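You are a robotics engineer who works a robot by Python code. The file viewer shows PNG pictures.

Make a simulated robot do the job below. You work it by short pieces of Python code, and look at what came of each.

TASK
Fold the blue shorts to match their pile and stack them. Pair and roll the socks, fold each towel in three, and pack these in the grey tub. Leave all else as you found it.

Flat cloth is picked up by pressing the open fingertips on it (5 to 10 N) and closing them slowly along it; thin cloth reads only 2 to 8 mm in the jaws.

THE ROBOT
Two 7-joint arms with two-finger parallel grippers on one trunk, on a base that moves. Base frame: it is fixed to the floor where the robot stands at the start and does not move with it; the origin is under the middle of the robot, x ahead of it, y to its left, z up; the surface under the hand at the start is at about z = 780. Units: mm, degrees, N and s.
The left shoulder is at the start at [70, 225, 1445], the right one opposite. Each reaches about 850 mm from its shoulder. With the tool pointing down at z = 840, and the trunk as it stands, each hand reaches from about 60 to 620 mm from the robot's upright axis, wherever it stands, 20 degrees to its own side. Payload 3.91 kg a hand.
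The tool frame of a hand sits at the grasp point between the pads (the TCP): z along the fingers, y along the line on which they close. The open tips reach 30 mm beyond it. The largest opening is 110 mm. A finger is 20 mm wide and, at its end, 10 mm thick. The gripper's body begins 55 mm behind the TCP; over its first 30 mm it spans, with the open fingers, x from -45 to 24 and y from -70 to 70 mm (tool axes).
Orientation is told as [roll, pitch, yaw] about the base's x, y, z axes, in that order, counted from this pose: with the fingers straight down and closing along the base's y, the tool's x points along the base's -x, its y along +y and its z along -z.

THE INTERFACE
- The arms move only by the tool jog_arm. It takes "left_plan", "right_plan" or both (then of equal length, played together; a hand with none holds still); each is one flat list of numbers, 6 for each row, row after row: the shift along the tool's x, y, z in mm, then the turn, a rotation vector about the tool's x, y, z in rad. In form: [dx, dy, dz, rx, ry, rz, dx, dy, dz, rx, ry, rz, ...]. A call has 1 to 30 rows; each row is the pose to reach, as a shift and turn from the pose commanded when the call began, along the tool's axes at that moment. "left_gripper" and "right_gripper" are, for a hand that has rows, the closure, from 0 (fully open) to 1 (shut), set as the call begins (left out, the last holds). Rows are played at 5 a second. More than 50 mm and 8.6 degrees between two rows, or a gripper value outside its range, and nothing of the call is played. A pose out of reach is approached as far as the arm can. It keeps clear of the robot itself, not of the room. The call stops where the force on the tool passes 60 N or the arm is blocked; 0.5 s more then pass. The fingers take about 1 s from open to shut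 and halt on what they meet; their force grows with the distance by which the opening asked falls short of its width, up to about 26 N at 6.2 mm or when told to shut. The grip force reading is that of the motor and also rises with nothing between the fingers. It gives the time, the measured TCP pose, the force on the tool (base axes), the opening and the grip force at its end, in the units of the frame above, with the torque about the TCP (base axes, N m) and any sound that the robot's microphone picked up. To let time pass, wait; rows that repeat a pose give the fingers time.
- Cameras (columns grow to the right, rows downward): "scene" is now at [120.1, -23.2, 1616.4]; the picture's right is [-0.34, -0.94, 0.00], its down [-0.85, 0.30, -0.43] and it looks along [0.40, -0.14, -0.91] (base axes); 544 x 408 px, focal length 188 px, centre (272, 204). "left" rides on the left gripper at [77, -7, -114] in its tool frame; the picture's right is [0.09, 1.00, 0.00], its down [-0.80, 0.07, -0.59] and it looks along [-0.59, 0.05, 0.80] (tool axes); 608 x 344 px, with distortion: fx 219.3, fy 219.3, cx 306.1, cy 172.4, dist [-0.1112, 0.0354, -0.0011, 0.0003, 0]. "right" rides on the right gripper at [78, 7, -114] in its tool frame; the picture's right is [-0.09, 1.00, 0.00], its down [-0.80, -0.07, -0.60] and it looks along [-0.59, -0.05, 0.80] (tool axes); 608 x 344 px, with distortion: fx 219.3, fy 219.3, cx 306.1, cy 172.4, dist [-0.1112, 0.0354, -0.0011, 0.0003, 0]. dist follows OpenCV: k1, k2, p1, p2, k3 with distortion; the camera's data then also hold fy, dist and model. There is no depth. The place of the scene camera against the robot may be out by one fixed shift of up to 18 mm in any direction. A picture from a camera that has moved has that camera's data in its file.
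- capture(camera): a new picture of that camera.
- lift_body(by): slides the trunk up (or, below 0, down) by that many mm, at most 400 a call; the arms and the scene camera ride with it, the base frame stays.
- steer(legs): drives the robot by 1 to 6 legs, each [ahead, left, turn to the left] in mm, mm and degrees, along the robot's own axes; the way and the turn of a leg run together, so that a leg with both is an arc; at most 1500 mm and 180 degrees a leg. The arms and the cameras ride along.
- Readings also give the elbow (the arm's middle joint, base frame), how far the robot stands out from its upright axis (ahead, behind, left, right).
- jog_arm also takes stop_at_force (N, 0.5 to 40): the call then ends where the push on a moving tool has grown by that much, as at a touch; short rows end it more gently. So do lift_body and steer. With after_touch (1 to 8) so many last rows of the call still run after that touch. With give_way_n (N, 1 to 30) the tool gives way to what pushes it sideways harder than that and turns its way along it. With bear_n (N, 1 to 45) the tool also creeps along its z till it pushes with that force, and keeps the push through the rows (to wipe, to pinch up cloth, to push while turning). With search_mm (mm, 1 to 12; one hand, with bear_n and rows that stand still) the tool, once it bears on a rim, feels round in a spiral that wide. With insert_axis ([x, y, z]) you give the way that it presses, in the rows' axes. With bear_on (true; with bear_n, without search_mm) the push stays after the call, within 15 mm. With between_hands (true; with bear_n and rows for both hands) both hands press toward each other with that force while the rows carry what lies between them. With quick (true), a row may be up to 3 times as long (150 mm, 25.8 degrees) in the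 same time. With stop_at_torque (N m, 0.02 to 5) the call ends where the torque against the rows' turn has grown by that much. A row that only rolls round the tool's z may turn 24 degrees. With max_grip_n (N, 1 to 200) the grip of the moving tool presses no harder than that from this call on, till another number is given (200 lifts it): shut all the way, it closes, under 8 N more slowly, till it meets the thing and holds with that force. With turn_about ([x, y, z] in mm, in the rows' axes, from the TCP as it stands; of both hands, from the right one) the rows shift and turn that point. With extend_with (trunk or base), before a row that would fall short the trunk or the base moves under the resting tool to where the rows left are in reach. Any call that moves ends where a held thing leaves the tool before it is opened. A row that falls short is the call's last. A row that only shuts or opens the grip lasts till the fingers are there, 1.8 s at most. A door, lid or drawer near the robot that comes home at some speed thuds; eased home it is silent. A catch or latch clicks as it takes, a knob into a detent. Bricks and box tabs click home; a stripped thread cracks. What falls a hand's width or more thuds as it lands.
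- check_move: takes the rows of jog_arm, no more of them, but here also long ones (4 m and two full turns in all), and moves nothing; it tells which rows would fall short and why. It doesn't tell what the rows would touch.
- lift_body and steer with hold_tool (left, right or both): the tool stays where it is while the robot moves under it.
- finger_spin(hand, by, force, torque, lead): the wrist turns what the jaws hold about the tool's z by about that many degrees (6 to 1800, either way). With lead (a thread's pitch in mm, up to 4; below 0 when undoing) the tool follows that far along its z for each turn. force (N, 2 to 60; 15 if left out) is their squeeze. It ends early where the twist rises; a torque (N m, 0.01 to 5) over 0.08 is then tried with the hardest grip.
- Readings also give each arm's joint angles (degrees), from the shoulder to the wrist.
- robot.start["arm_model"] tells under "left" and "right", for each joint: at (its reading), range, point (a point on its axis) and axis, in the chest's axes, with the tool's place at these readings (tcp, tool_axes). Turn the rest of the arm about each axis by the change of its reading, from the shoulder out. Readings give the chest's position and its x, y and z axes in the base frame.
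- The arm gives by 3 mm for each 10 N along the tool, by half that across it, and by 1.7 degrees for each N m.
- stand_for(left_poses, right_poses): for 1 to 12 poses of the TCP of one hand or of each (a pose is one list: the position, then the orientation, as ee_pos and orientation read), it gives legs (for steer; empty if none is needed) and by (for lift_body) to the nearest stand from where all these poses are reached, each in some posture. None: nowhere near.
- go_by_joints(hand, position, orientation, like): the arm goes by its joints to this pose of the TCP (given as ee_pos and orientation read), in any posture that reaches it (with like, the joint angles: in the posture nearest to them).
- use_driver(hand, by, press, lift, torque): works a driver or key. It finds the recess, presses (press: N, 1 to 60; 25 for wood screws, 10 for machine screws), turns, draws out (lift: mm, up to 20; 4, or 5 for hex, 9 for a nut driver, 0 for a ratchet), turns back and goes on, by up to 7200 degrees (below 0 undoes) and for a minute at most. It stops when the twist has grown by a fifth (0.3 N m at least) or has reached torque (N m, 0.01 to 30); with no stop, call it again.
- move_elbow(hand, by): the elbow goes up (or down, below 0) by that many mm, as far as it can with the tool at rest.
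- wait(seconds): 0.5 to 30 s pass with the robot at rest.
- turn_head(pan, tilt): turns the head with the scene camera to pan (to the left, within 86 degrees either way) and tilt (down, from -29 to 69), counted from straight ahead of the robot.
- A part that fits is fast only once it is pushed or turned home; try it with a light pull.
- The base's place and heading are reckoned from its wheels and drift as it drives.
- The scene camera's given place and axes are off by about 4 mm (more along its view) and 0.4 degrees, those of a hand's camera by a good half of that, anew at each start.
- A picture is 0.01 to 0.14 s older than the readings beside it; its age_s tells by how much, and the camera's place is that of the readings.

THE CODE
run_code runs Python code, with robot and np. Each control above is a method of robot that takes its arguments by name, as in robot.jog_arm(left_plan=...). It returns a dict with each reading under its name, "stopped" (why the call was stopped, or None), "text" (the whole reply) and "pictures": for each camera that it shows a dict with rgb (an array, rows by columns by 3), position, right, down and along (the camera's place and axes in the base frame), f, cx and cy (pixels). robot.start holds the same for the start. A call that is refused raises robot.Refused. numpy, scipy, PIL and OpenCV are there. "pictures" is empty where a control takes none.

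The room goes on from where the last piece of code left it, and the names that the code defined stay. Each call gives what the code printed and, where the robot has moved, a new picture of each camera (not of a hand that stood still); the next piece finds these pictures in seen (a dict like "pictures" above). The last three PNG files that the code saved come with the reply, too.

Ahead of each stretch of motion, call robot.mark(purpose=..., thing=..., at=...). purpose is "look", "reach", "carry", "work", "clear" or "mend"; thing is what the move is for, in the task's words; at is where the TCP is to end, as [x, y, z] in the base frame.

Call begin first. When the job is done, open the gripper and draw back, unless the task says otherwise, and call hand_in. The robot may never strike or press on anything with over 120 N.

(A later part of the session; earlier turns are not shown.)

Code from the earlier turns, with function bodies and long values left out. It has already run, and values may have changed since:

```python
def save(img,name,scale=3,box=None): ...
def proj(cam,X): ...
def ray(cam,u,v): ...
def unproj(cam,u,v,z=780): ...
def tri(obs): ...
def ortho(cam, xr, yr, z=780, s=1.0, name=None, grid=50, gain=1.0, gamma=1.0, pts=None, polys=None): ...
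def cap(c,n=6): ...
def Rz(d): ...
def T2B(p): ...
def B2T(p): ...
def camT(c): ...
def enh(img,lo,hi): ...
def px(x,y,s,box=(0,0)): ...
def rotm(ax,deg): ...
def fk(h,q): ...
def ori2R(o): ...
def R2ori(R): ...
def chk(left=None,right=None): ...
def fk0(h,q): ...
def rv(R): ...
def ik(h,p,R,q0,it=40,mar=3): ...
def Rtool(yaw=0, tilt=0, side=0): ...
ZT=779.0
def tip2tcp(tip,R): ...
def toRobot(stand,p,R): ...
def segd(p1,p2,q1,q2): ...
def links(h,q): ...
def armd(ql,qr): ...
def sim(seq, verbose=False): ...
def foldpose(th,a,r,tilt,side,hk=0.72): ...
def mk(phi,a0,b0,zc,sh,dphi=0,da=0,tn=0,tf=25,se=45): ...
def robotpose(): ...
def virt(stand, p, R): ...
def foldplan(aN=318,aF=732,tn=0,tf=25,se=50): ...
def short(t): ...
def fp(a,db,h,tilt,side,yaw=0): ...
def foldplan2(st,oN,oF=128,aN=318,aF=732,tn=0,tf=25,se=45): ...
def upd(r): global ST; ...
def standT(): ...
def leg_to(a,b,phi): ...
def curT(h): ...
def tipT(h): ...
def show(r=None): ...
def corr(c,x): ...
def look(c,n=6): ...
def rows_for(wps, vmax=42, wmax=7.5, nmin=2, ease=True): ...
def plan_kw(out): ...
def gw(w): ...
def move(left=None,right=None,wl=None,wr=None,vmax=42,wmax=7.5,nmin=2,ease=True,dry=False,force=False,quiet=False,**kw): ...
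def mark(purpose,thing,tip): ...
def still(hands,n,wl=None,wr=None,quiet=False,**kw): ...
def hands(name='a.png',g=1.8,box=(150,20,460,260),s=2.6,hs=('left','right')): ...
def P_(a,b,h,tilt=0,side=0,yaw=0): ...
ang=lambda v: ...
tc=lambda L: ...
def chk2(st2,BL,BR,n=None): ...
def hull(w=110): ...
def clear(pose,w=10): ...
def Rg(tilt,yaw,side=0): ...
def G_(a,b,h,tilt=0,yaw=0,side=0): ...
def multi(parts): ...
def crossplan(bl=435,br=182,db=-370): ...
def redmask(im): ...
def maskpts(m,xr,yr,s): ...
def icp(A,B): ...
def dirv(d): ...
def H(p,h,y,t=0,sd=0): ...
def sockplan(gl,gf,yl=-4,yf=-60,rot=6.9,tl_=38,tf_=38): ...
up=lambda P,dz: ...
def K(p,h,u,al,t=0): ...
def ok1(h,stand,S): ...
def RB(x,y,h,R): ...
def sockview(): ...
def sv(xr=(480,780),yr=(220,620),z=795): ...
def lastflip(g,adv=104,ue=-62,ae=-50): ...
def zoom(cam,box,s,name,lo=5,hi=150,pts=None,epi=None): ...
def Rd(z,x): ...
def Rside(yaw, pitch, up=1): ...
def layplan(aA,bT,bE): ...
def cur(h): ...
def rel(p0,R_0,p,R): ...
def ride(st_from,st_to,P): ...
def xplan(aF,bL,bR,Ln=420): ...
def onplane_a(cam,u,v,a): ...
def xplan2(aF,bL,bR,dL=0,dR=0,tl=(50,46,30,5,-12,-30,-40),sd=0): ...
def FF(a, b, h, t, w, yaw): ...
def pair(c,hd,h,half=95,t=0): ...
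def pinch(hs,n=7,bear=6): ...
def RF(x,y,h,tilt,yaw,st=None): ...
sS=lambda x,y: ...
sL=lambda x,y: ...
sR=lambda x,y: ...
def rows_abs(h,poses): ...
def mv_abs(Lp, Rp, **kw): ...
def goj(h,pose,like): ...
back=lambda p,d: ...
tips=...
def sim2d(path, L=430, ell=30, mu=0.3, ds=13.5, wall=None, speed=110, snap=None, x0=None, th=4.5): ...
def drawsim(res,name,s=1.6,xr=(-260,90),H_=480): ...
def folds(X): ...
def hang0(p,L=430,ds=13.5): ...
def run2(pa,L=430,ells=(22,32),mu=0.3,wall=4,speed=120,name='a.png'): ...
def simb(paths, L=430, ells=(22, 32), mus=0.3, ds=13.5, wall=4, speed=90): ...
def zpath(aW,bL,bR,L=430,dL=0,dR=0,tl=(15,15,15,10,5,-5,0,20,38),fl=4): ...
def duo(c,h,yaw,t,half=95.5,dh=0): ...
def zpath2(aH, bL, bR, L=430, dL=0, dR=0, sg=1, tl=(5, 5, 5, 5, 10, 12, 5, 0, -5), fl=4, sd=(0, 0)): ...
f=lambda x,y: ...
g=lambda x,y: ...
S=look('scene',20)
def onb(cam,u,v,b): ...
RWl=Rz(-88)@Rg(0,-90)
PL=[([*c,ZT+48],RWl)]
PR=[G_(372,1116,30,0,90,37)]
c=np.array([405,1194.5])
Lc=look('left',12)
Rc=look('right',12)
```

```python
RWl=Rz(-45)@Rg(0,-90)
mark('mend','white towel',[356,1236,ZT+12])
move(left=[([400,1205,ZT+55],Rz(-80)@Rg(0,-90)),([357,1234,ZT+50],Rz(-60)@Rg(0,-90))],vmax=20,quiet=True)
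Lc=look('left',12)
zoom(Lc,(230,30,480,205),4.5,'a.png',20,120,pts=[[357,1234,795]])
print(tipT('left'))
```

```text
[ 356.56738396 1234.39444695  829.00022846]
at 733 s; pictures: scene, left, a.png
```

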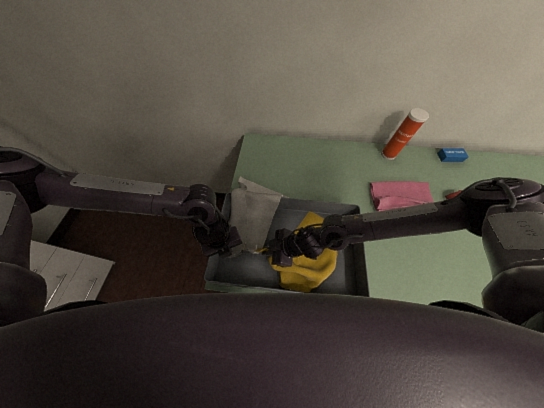

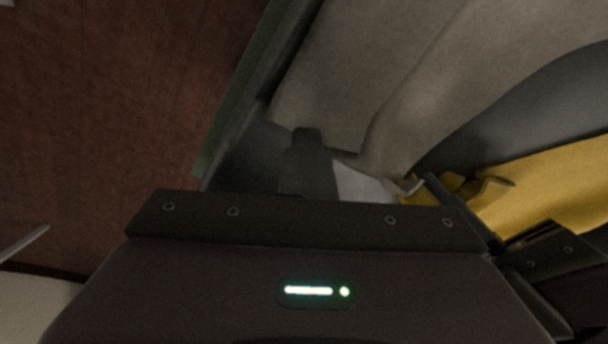

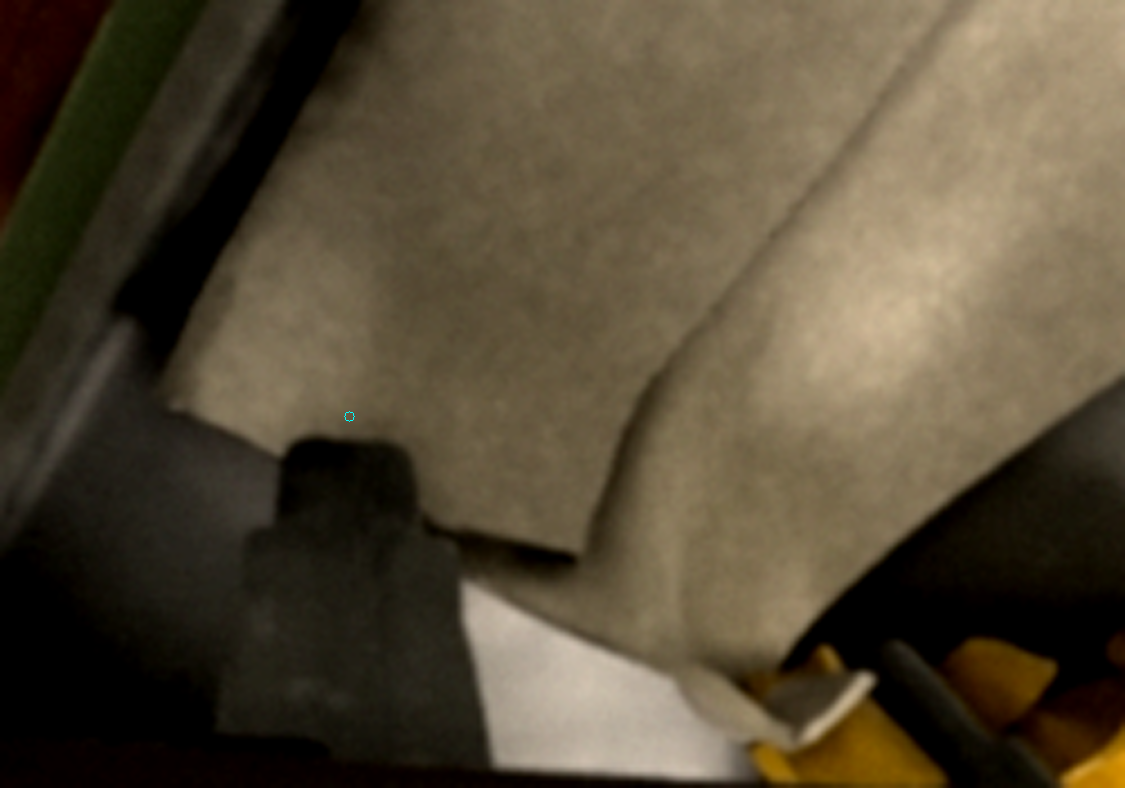

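```python
move(left=[([362,1226,ZT+8],Rz(-45)@Rg(0,-90))],vmax=12,stop_at_force=6,quiet=True)
still(['left'],3,bear_n=7,bear_on=True)
mark('mend','white towel',[368,1060,ZT+18])
move(right=[G_(366,1050,18,0,90,20)],vmax=6,stop_at_force=6)
Lc=look('left',12)
zoom(Lc,(230,30,560,240),3.5,'a.png',20,120)
```

```text
t 735.9 stand [  83.5 1048.6    7.5 1313.9] STOPPED: stopped in row 5 (left hand): the force on the tool changed by as much as was asked; the commanded pose now lies on the row's line, as far along as the tool got
 left tip [ 362.  1226.7  791.9] ori [-3.000e-01  1.000e-01 -1.358e+02] F [ 0.8 -0.2  2.8] w 0.0 gf 20.5 q [  70   38 -117  112  -58  -29   16]
 right tip [ 372.5 1115.5  809. ] ori [ -0.  -37.3  90. ] F [ 2.  -0.2 -1. ] w 7.5 gf 19.7 q [  61   39 -118  111  -14  -19   54]
 left joints allow a turn about the tool's z of: [200.0, -170.0] | stops so far: 1 | stopped in row 5 (left hand): the force on the tool changed by as much as was asked; the commanded pose now lies on the row's line, as far along as the tool got
t 736.6 stand [  83.5 1048.6    7.5 1314. ]
 left tip [ 362.1 1226.7  791.1] ori [-3.000e-01  1.000e-01 -1.363e+02] F [ 1.5 -0.6  5.7] w 0.0 gf 20.1 q [  70   38 -117  112  -58  -29   16]
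 right tip [ 372.4 1115.3  809.1] ori [ -0.  -37.3  90. ] F [ 2.  -0.2 -1. ] w 7.5 gf 19.2 q [  61   39 -118  111  -14  -19   54]
 left joints allow a turn about the tool's z of: [200.0, -170.0] | stops so far: 1
t 739.0 stand [  83.5 1048.6    7.4 1313.9] STOPPED: stopped in row 9 (right hand): the force on the tool changed by as much as was asked; the commanded pose now lies on the row's line, as far along as the tool got
 left tip [ 362.8 1224.4  791.1] ori [   0.     0.  -136.3] F [ 1.9 -2.9  7.3] w 0.0 gf 20.3 q [  70   38 -117  112  -57  -29   16]
 right tip [ 369.1 1076.2  802.1] ori [ -0.2 -26.5  89.8] F [ 2.7  1.6 -2. ] w 7.5 gf 19.8 q [  63   39 -117  114  -26  -26   61]
 right joints allow a turn about the tool's z of: [190.0, -250.0] | stops so far: 1 | stopped in row 9 (right hand): the force on the tool changed by as much as was asked; the commanded pose now lies on the row's line, as far along as the tool got
at 739 s; pictures: scene, right, left, a.png
```

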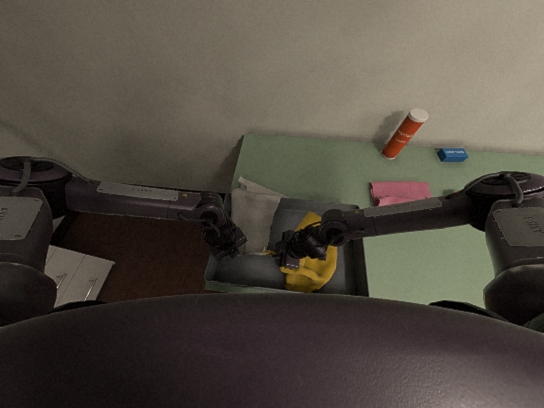

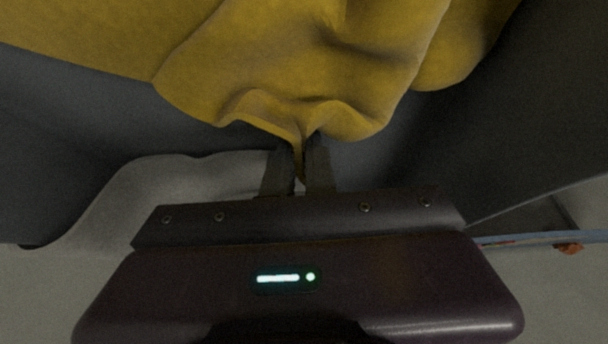

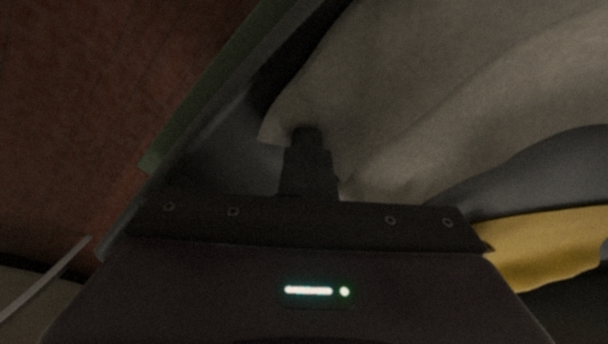

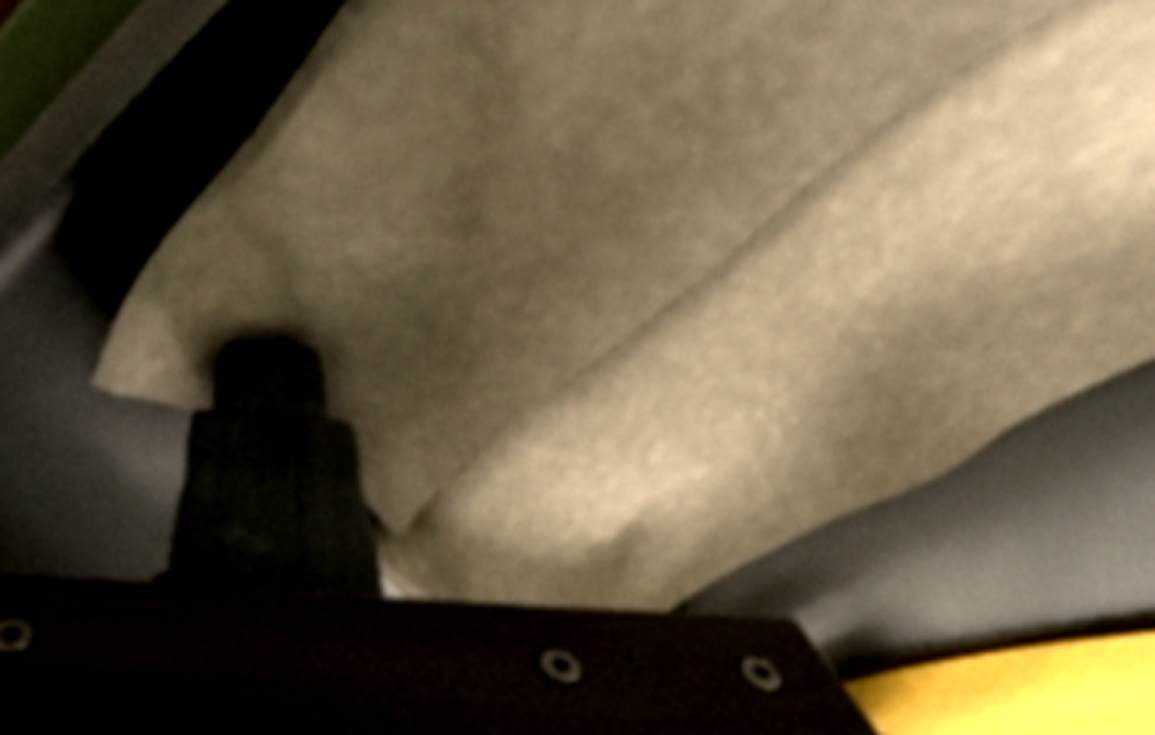

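```python
g=lambda x,y:(230+x/3.5-0.5,30+y/3.5-0.5)
A_=unproj(Lc,*g(402,532),792);B_=unproj(Lc,*g(620,345),791);print(A_,B_)
u=(B_-A_)[:2];u/=np.linalg.norm(u);v=np.array([-u[1],u[0]]);ang=np.degrees(np.arctan2(u[1],u[0]));print(ang)
c=A_[:2]+17*u+13.5*v
RWl=Rz(ang-90)@Rg(-4,-90)
print(RWl[:,2],RWl[:,1])
PL=[([362,1222,ZT+40],Rz(-55)@Rg(0,-90)),([*c,ZT+36],RWl)]
if move(left=PL,dry=True):
    mark('reach','white towel',[*c,ZT+12])
    move(left=PL[:1],vmax=20,quiet=True);move(left=PL[1:],wl=33,vmax=20,quiet=True)
    Lc=look('left',16)
    zoom(Lc,(230,50,400,205),6,'a.png',25,100,pts=tips((np.array([*c,ZT+12]),RWl),33))
```

```text
[ 361.63273321 1175.12066918  792.        ] [ 424.62351846 1184.79824082  791.        ]
8.734327704490129
[-0.01059273  0.06894751 -0.99756405] [ 0.15148312 -0.98599538 -0.06975647]
rows 6 every row is in reach
at 742 s; pictures: scene, left, a.png
```

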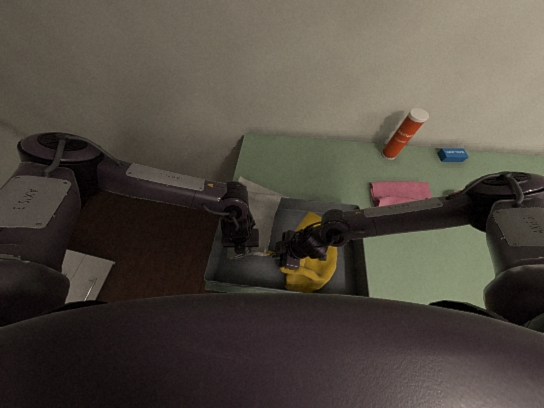

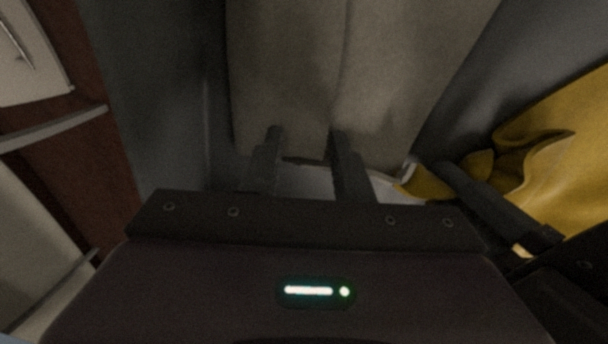

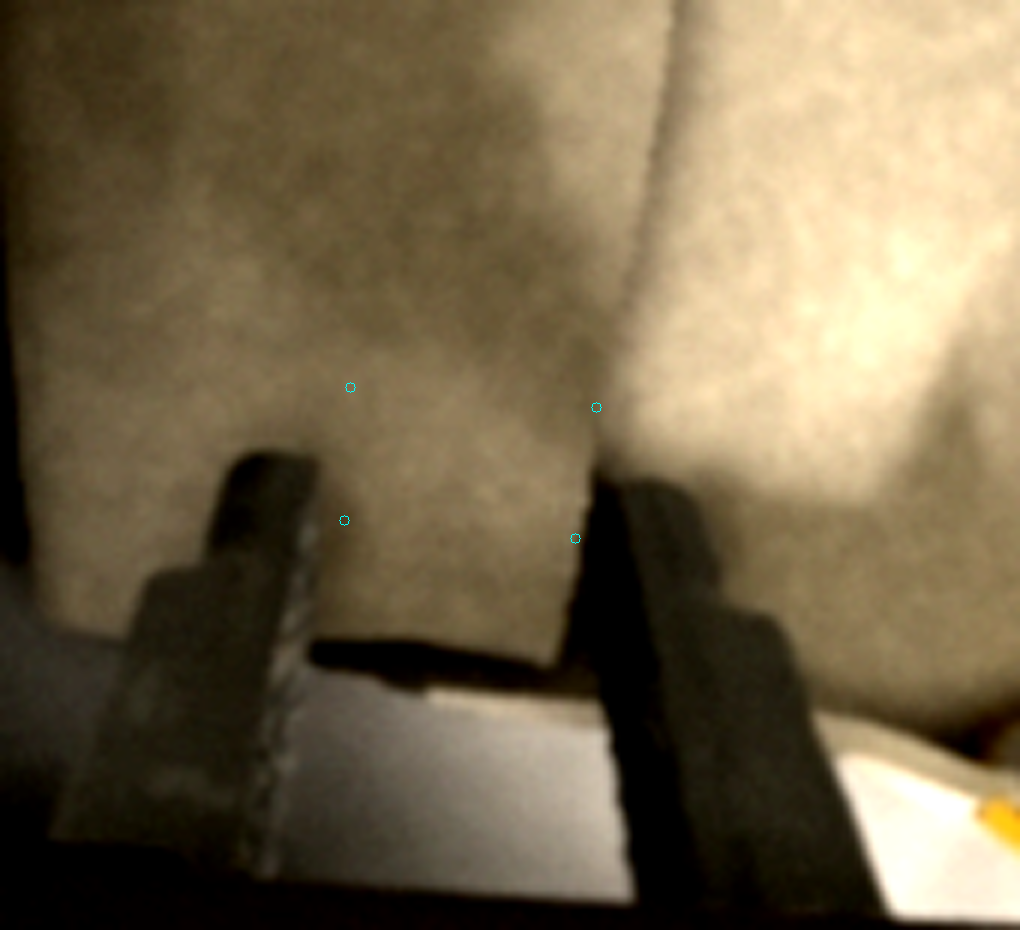

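```python
c2=c-4*v-7*u
move(left=[([*c2,ZT+30],RWl),([*c2,ZT+13],RWl)],vmax=12,quiet=True)
still(['left'],4,bear_n=4.5)
still(['left'],7,wl=0,bear_n=4.5,max_grip_n=200)
Lc=look('left',12)
zoom(Lc,(230,50,430,205),5,'a.png',20,110)
```

```text
t 743.6 stand [  83.5 1048.6    7.5 1313.9]
 left tip [ 370.1 1186.3  790.3] ori [-4.300e+00  1.000e-01 -1.712e+02] F [1.4 1.1 3.6] w 33.0 gf 0.1 q [  73   24 -120  107  -63  -26   -6]
 right tip [ 368.8 1075.7  801.6] ori [ -0.2 -26.5  89.8] F [ 2.3  0.  -1.1] w 7.5 gf 19.9 q [  63   39 -117  114  -26  -26   60]
 left joints allow a turn about the tool's z of: [180.0, -190.0] | stops so far: 1
t 746.4 stand [  83.5 1048.6    7.5 1313.8]
 left tip [ 370.4 1186.9  795.7] ori [  -4.4    0.2 -171.4] F [-0.5  0.9  2.1] w 3.3 gf 8.9 q [  74   24 -120  108  -64  -26   -6]
 right tip [ 368.7 1075.7  801.7] ori [ -0.1 -26.5  89.8] F [ 2.3 -0.3 -1. ] w 7.5 gf 19.4 q [  63   39 -117  114  -26  -26   60]
 left joints allow a turn about the tool's z of: [180.0, -190.0] | stops so far: 1
at 746 s; pictures: scene, left, a.png
```

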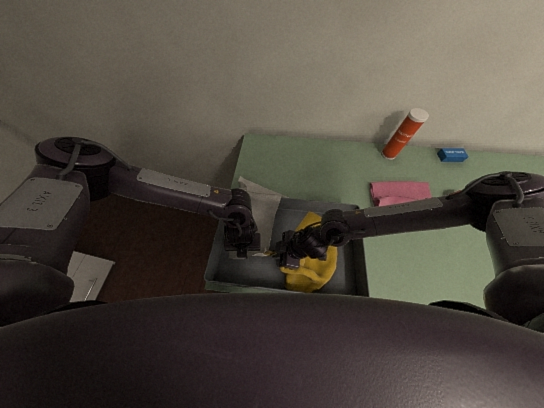

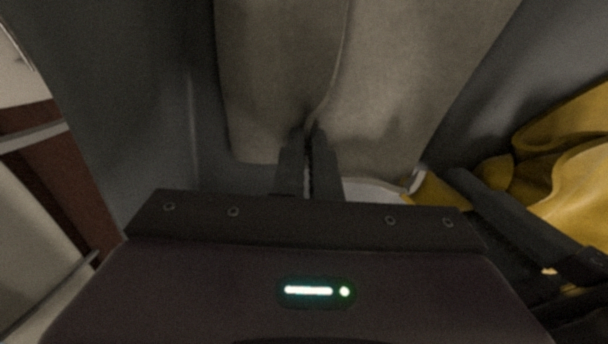

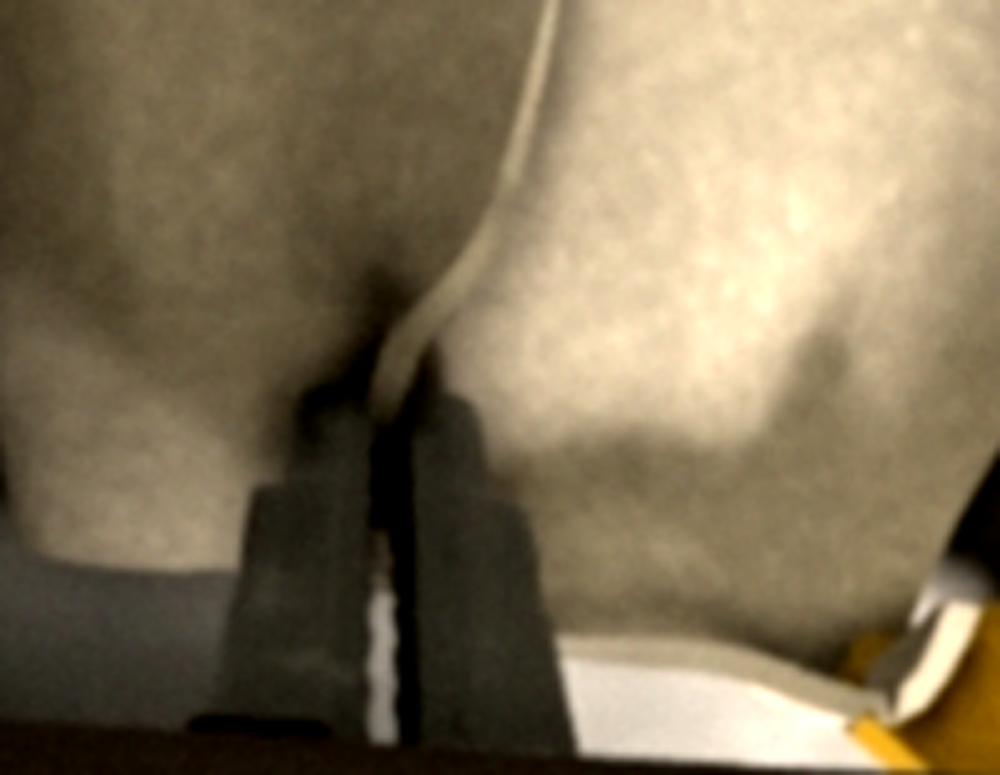

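```python
RW2=Rz(-88)@Rg(-2,-90)
PL=[([370,1192,ZT+48],RWl),([372,1222,ZT+72],RW2),([378,1240,ZT+55],RW2),([384,1244,ZT+30],RW2)]
PR=[G_(369,1072,22,0,90,24),G_(372,1055,22,0,90,20),G_(376,1032,20,0,90,14),G_(380,1016,16,0,90,8)]
if move(left=PL,right=PR,dry=True):
    mark('mend','white towel',PL[-1][0])
    move(left=PL,right=PR,vmax=12,stop_at_force=9)
    Lc=look('left',10);S=look('scene',8)
    zoom(Lc,(200,0,608,240),3,'a.png',15,120)
    ortho(S,(250,800),(760,1340),783,1.8,'b.png',50,1.6)
```

```text
rows 5 every row is in reach
t 751.9 stand [  83.5 1048.6    7.5 1314.2]
 left tip [ 383.3 1243.8  806.5] ori [  -2.     0.2 -178. ] F [ 0.2  0.9 -1. ] w 3.3 gf 8.8 q [  77   38 -121  112  -58  -24  -24]
 right tip [ 379.9 1015.8  795.7] ori [-0.2 -8.1 90.1] F [ 1.4  1.5 -0.6] w 7.5 gf 19.3 q [  68   34 -116  113  -51  -30   78]
 left joints allow a turn about the tool's z of: [160.0, -210.0] | right joints allow a turn about the tool's z of: [110.0, -270.0] | stops so far: 1
at 752 s; pictures: scene, right, left, a.png, b.png
```

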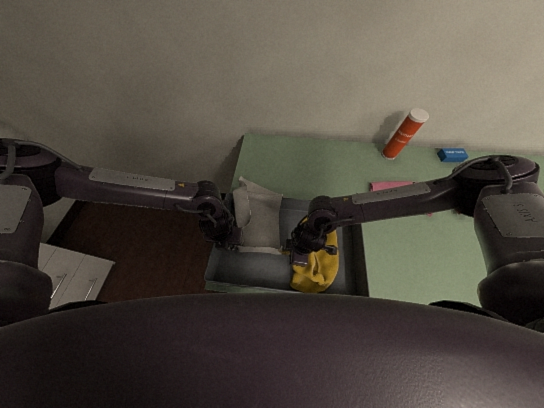

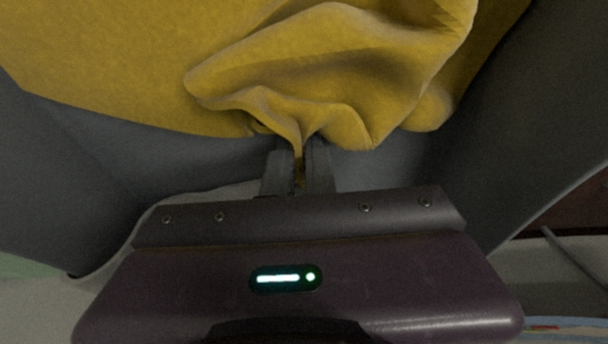

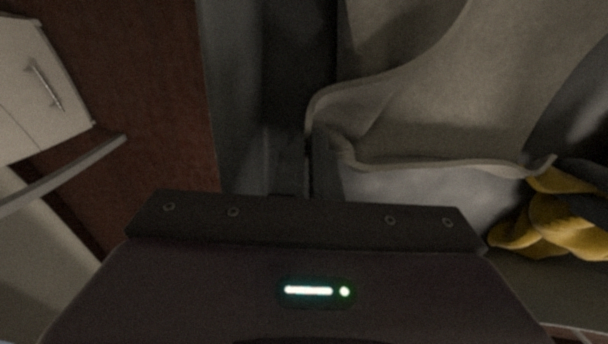

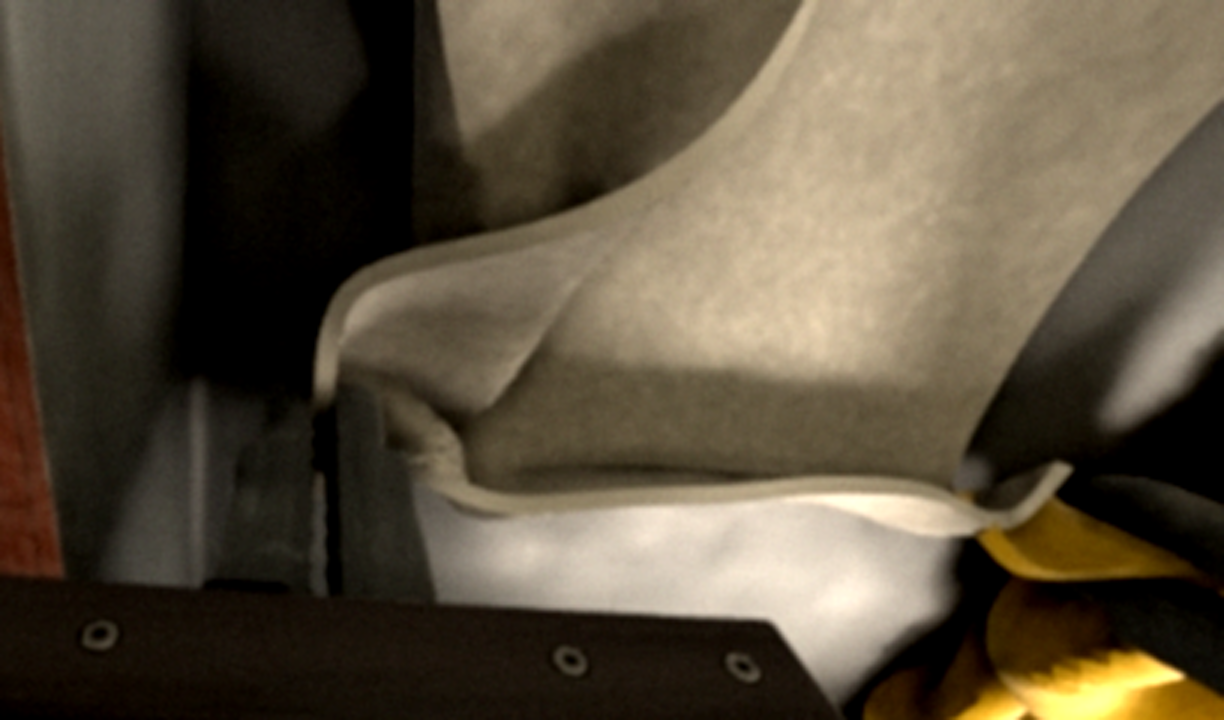

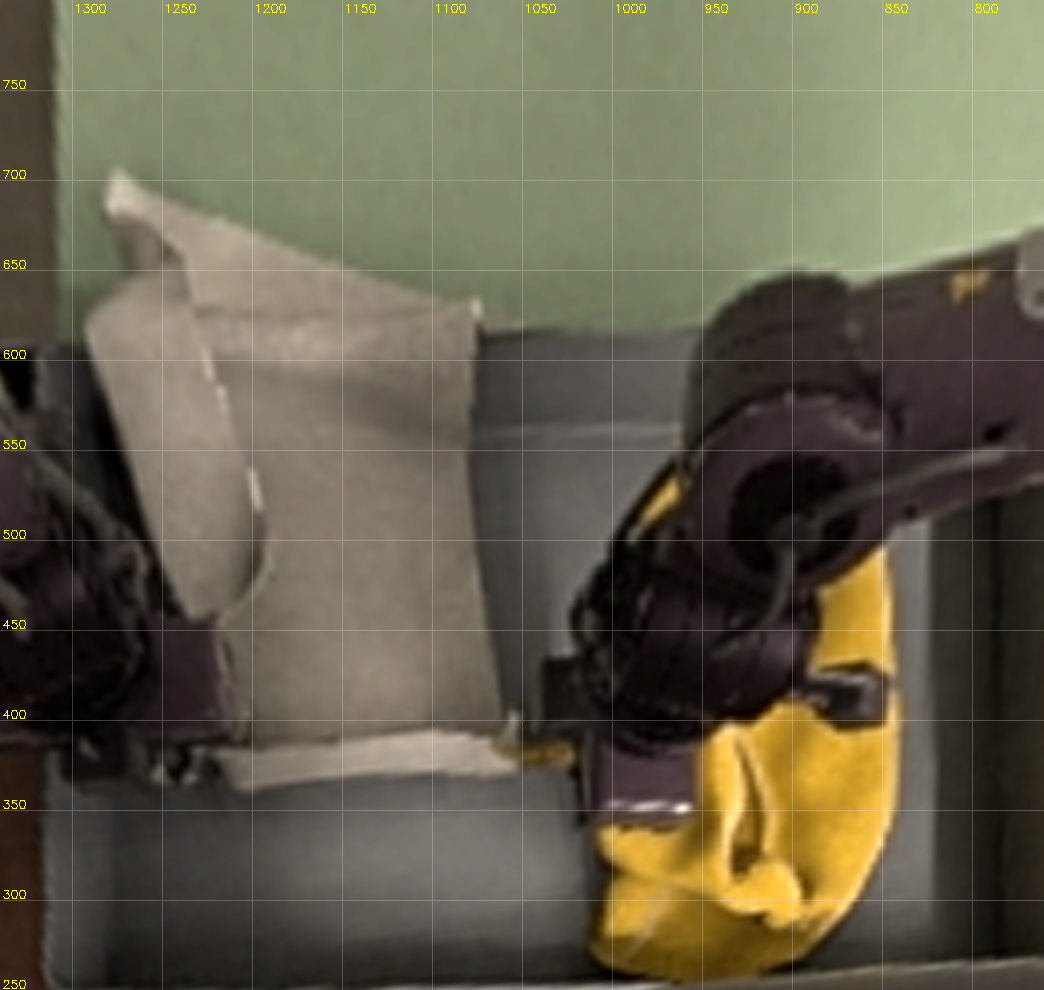

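```python
pl=tipT('left');pr=tipT('right')
mark('mend','white towel',[535,1215,ZT+150])
still(['left','right'],3,wl=22,wr=36,quiet=True)
PL=[([pl[0],pl[1],ZT+70],RW2),([400,1235,ZT+130],RW2),([520,1222,ZT+170],Rz(-80)@Rg(0,-90))]
PR=[G_(pr[0],pr[1]-6,60,0,90,8),G_(420,1020,140,0,90,12),G_(555,1070,175,0,90,22)]
if move(left=PL,right=PR,dry=True):
    move(left=PL,right=PR,vmax=32)
    Lc=look('left',12);Rc=look('right',12);S=look('scene',8)
    zoom(Lc,(150,0,480,205),3.5,'a.png',15,120)
    zoom(Rc,(150,20,480,205),3.5,'c.png',15,120)
    ortho(S,(250,800),(760,1340),783,1.8,'b.png',50,1.6)
```

```text
rows 8 every row is in reach
t 756.1 stand [  83.5 1048.6    7.5 1314.4]
 left tip [ 520.3 1221.6  949. ] ori [-1.000e-01  0.000e+00 -1.699e+02] F [ 1.1 -0.4 -1.2] w 22.2 gf 0.1 q [  96   30 -111  101  -71    2  -17]
 right tip [ 555.1 1070.   954. ] ori [  0.  -21.8  90.2] F [ 0.2  0.7 -0.9] w 36.3 gf 0.1 q [ 85  38 -99 102 -58   1  70]
 left joints allow a turn about the tool's z of: [170.0, -190.0] | right joints allow a turn about the tool's z of: [110.0, -260.0] | stops so far: 1
at 756 s; pictures: scene, right, left, a.png, c.png, b.png
```

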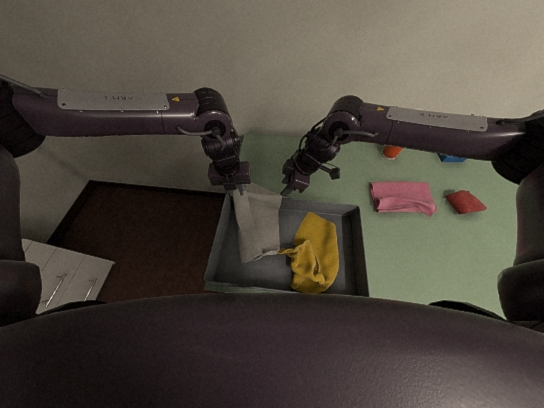

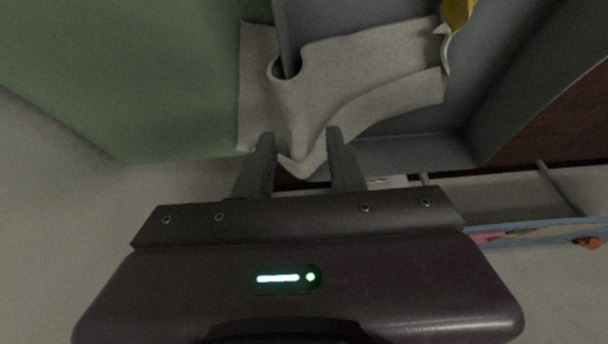

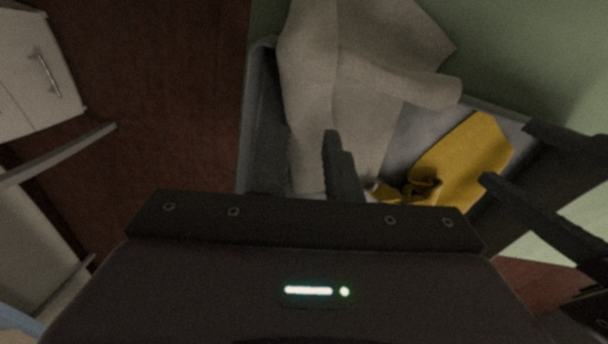

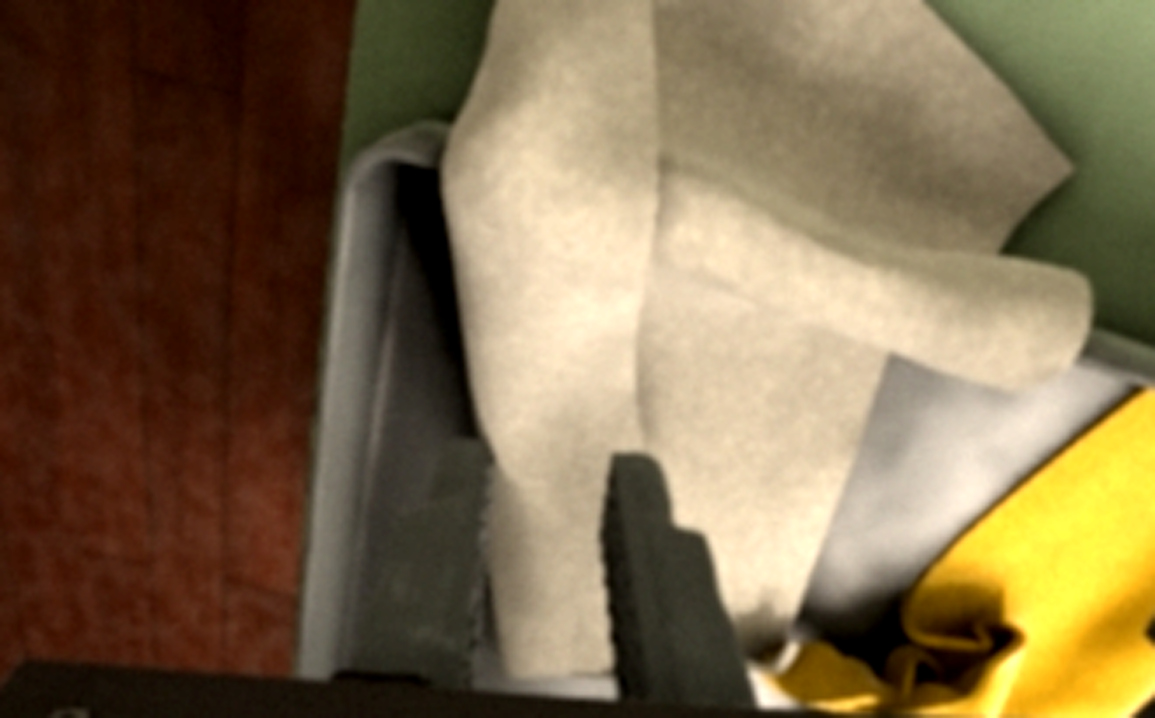

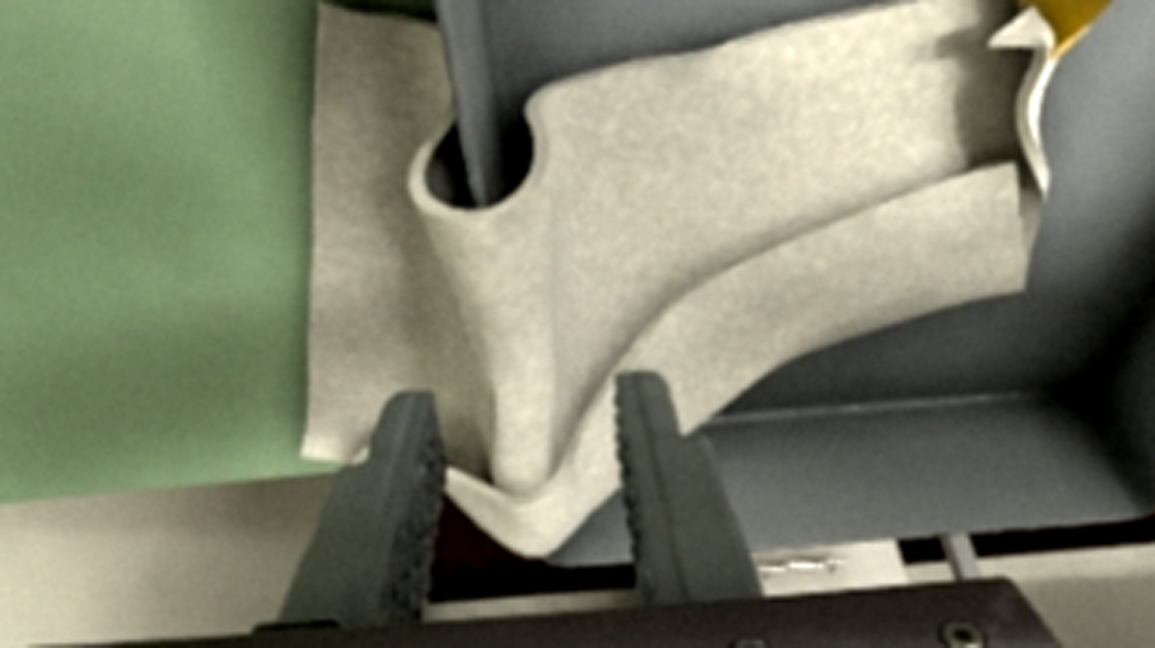

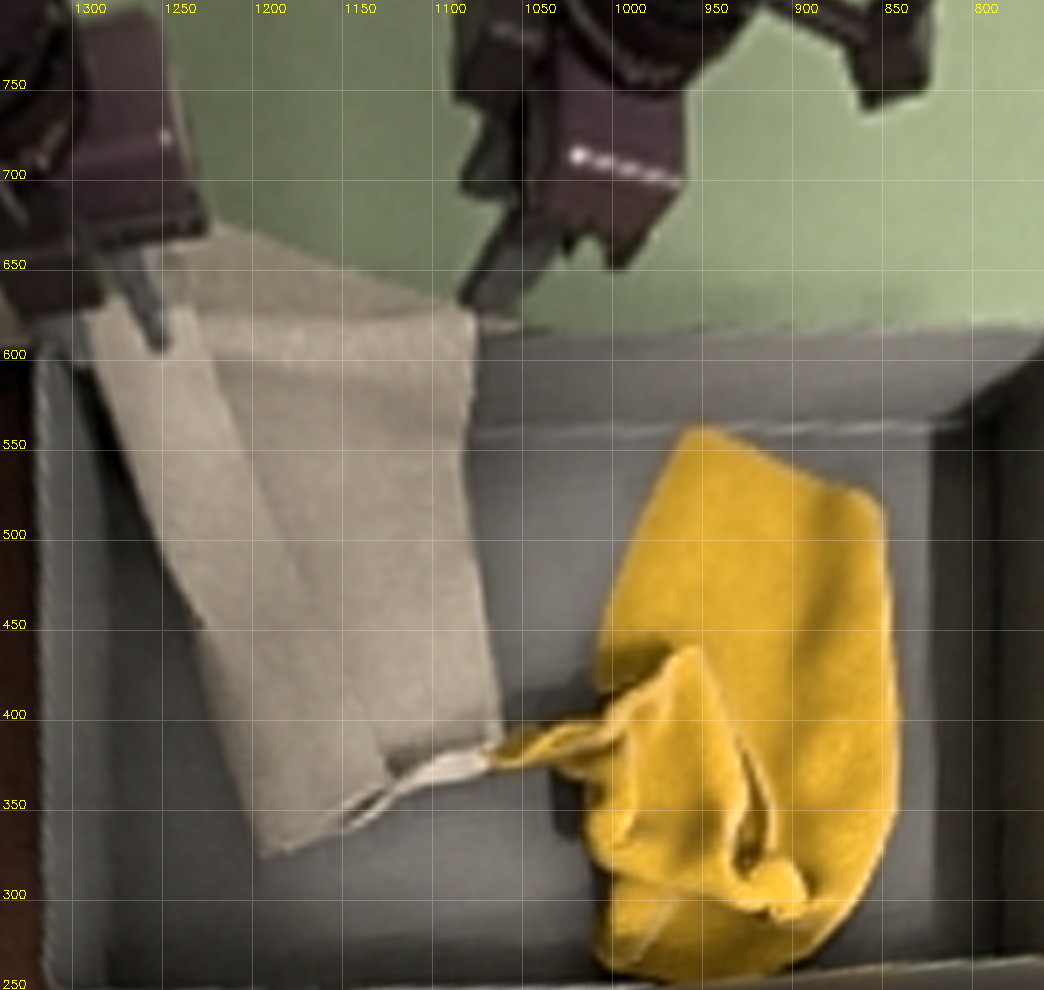

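```python
R3=Rc;L3=Lc;S3=S
g=lambda x,y:(150+x/3.5-0.5,20+y/3.5-0.5)
A_=unproj(R3,*g(1015,163),792);B_=unproj(R3,*g(860,207),791);print(A_,B_)
u=(B_-A_)[:2];u/=np.linalg.norm(u);v=np.array([-u[1],u[0]]);ang=np.degrees(np.arctan2(u[1],u[0]));print(ang)
c=A_[:2]+19*u+13*v
RW=Rz(ang-90)@Rg(-4,90)
RL=Rg(14,-180)
PL=[([600,1250,ZT+170],Rz(-85)@Rg(0,-90)),([680,1265,ZT+85],RL)]
PR=[([450,1110,ZT+150],Rz(-30)@Rg(0,90,8)),([*c,ZT+45],RW)]
if move(left=PL,right=PR,dry=True):
    mark('reach','white towel',[*c,ZT+12])
    move(left=PL,right=PR,wl=36,wr=33,vmax=32)
    Lc=look('left',12);Rc=look('right',12)
    zoom(Lc,(200,0,430,205),4.5,'a.png',10,100)
    zoom(Rc,(220,40,400,205),5.5,'b.png',25,130,pts=tips((np.array([*c,ZT+12]),RW),33))
```

```text
[ 362.60299795 1123.645418    792.        ] [ 421.32499854 1140.51990715  791.        ]
16.032655749193196
rows 12 every row is in reach
t 759.7 stand [  83.5 1048.6    7.5 1313.8]
 left tip [ 679.7 1265.1  864.4] ori [ 1.000e-01  1.380e+01 -1.798e+02] F [ 1.2 -0.2 -1.6] w 36.3 gf 0.2 q [  87   20 -120   67  -50    0  -46]
 right tip [ 377.9 1142.9  824.3] ori [ 3.9 -0.1 15.9] F [2.2 0.4 1.2] w 33.4 gf 0.0 q [  67    7 -105   96  -70  -24  168]
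 left joints allow a turn about the tool's z of: [140.0, -360.0] | right joints allow a turn about the tool's z of: [10.0, -240.0] | stops so far: 1
at 760 s; pictures: scene, right, left, a.png, b.png
```

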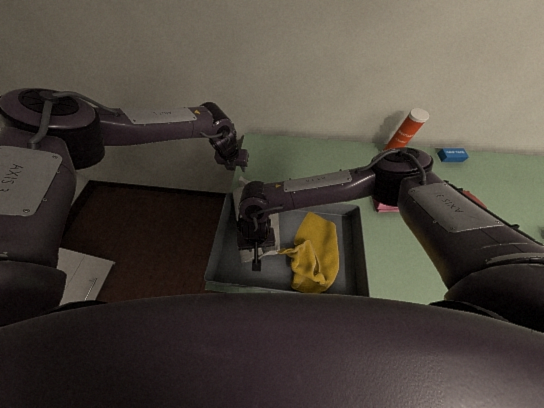

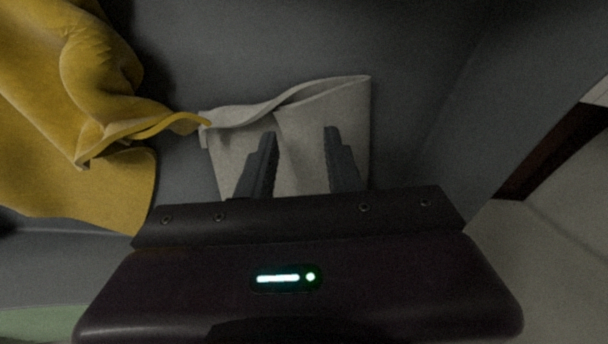

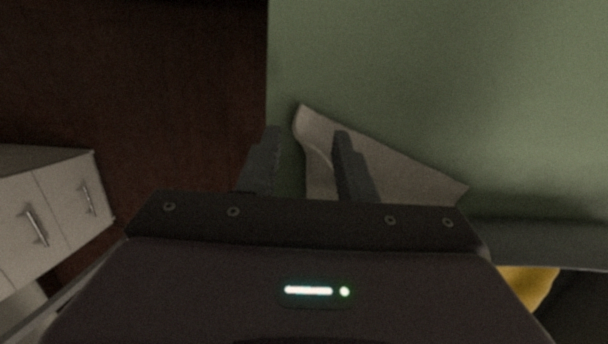

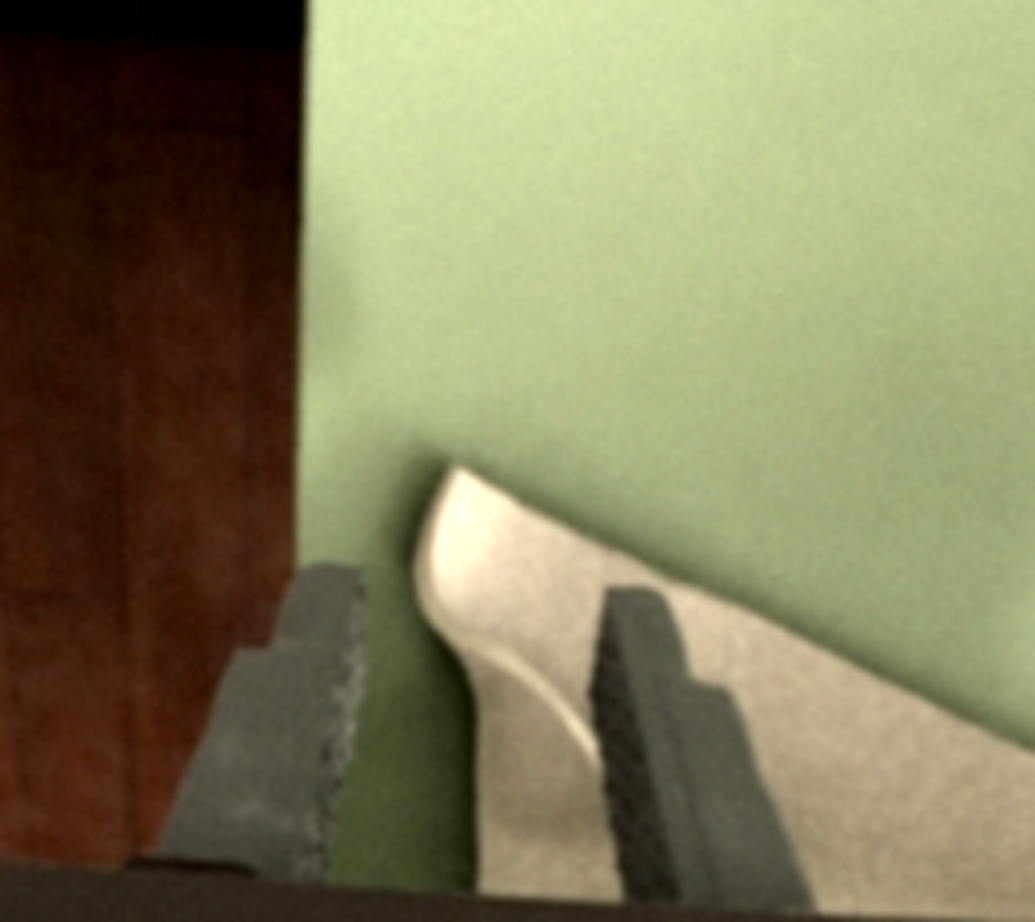

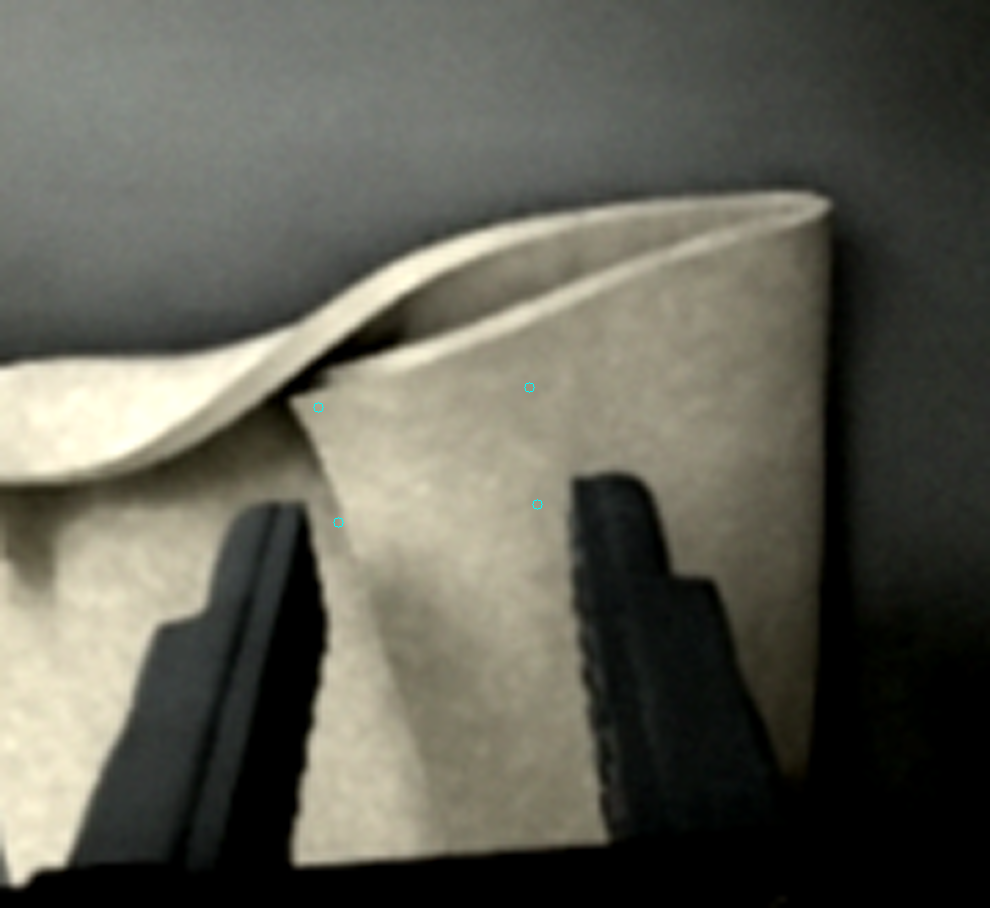

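```python
print(standT(),tipT('left'),tipT('right'))
Lc=look('left',12);Rc=look('right',12)
gr=lambda x,y:(220+x/5.5-0.5,40+y/5.5-0.5);gl=lambda x,y:(200+x/4.5-0.5,y/4.5-0.5)
for p_ in ((290,398),(330,485),(380,630),(430,840)): print('R',[np.round(unproj(Rc,*gr(*p_),z),1).tolist() for z in (791,798)])
for p_ in ((460,465),(415,570),(440,630),(500,655),(600,760),(600,548),(1030,745)): print('L',[np.round(unproj(Lc,*gl(*p_),z)).tolist() for z in (784,795,810)])
print('W1',tri([(Lc,*gl(460,465)),(R3,150+303/3.5-0.5,20+455/3.5-0.5)]))
zoom(Lc,(260,80,380,190),8,'a.png',15,90)
```

```text
(np.float64(83.52326506942468), np.float64(1048.5561330668677), 7.5, 1313.8) [ 679.72091686 1265.1205991   864.36601598] [ 377.85775513 1142.88507891  824.26951722]
R [[370.9, 1118.3, 791.0], [368.3, 1118.4, 798.0]]
R [[384.4, 1126.1, 791.0], [381.3, 1125.9, 798.0]]
R [[410.2, 1137.8, 791.0], [406.1, 1137.2, 798.0]]
R [[456.7, 1154.2, 791.0], [450.8, 1152.9, 798.0]]
L [[699.0, 1270.0, 784.0], [700.0, 1270.0, 795.0], [702.0, 1270.0, 810.0]]
L [[674.0, 1278.0, 784.0], [676.0, 1278.0, 795.0], [679.0, 1278.0, 810.0]]
L [[659.0, 1271.0, 784.0], [662.0, 1271.0, 795.0], [666.0, 1271.0, 810.0]]
L [[654.0, 1256.0, 784.0], [657.0, 1257.0, 795.0], [661.0, 1258.0, 810.0]]
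L [[628.0, 1227.0, 784.0], [632.0, 1229.0, 795.0], [638.0, 1232.0, 810.0]]
L [[683.0, 1234.0, 784.0], [684.0, 1236.0, 795.0], [687.0, 1238.0, 810.0]]
L [[642.0, 1110.0, 784.0], [645.0, 1117.0, 795.0], [650.0, 1128.0, 810.0]]
W1 (array([ 699.76900404, 1269.62821572,  790.99234025]), [array([-0. ,  0.1]), array([-0.,  0.])])
at 760 s; pictures: a.png
```

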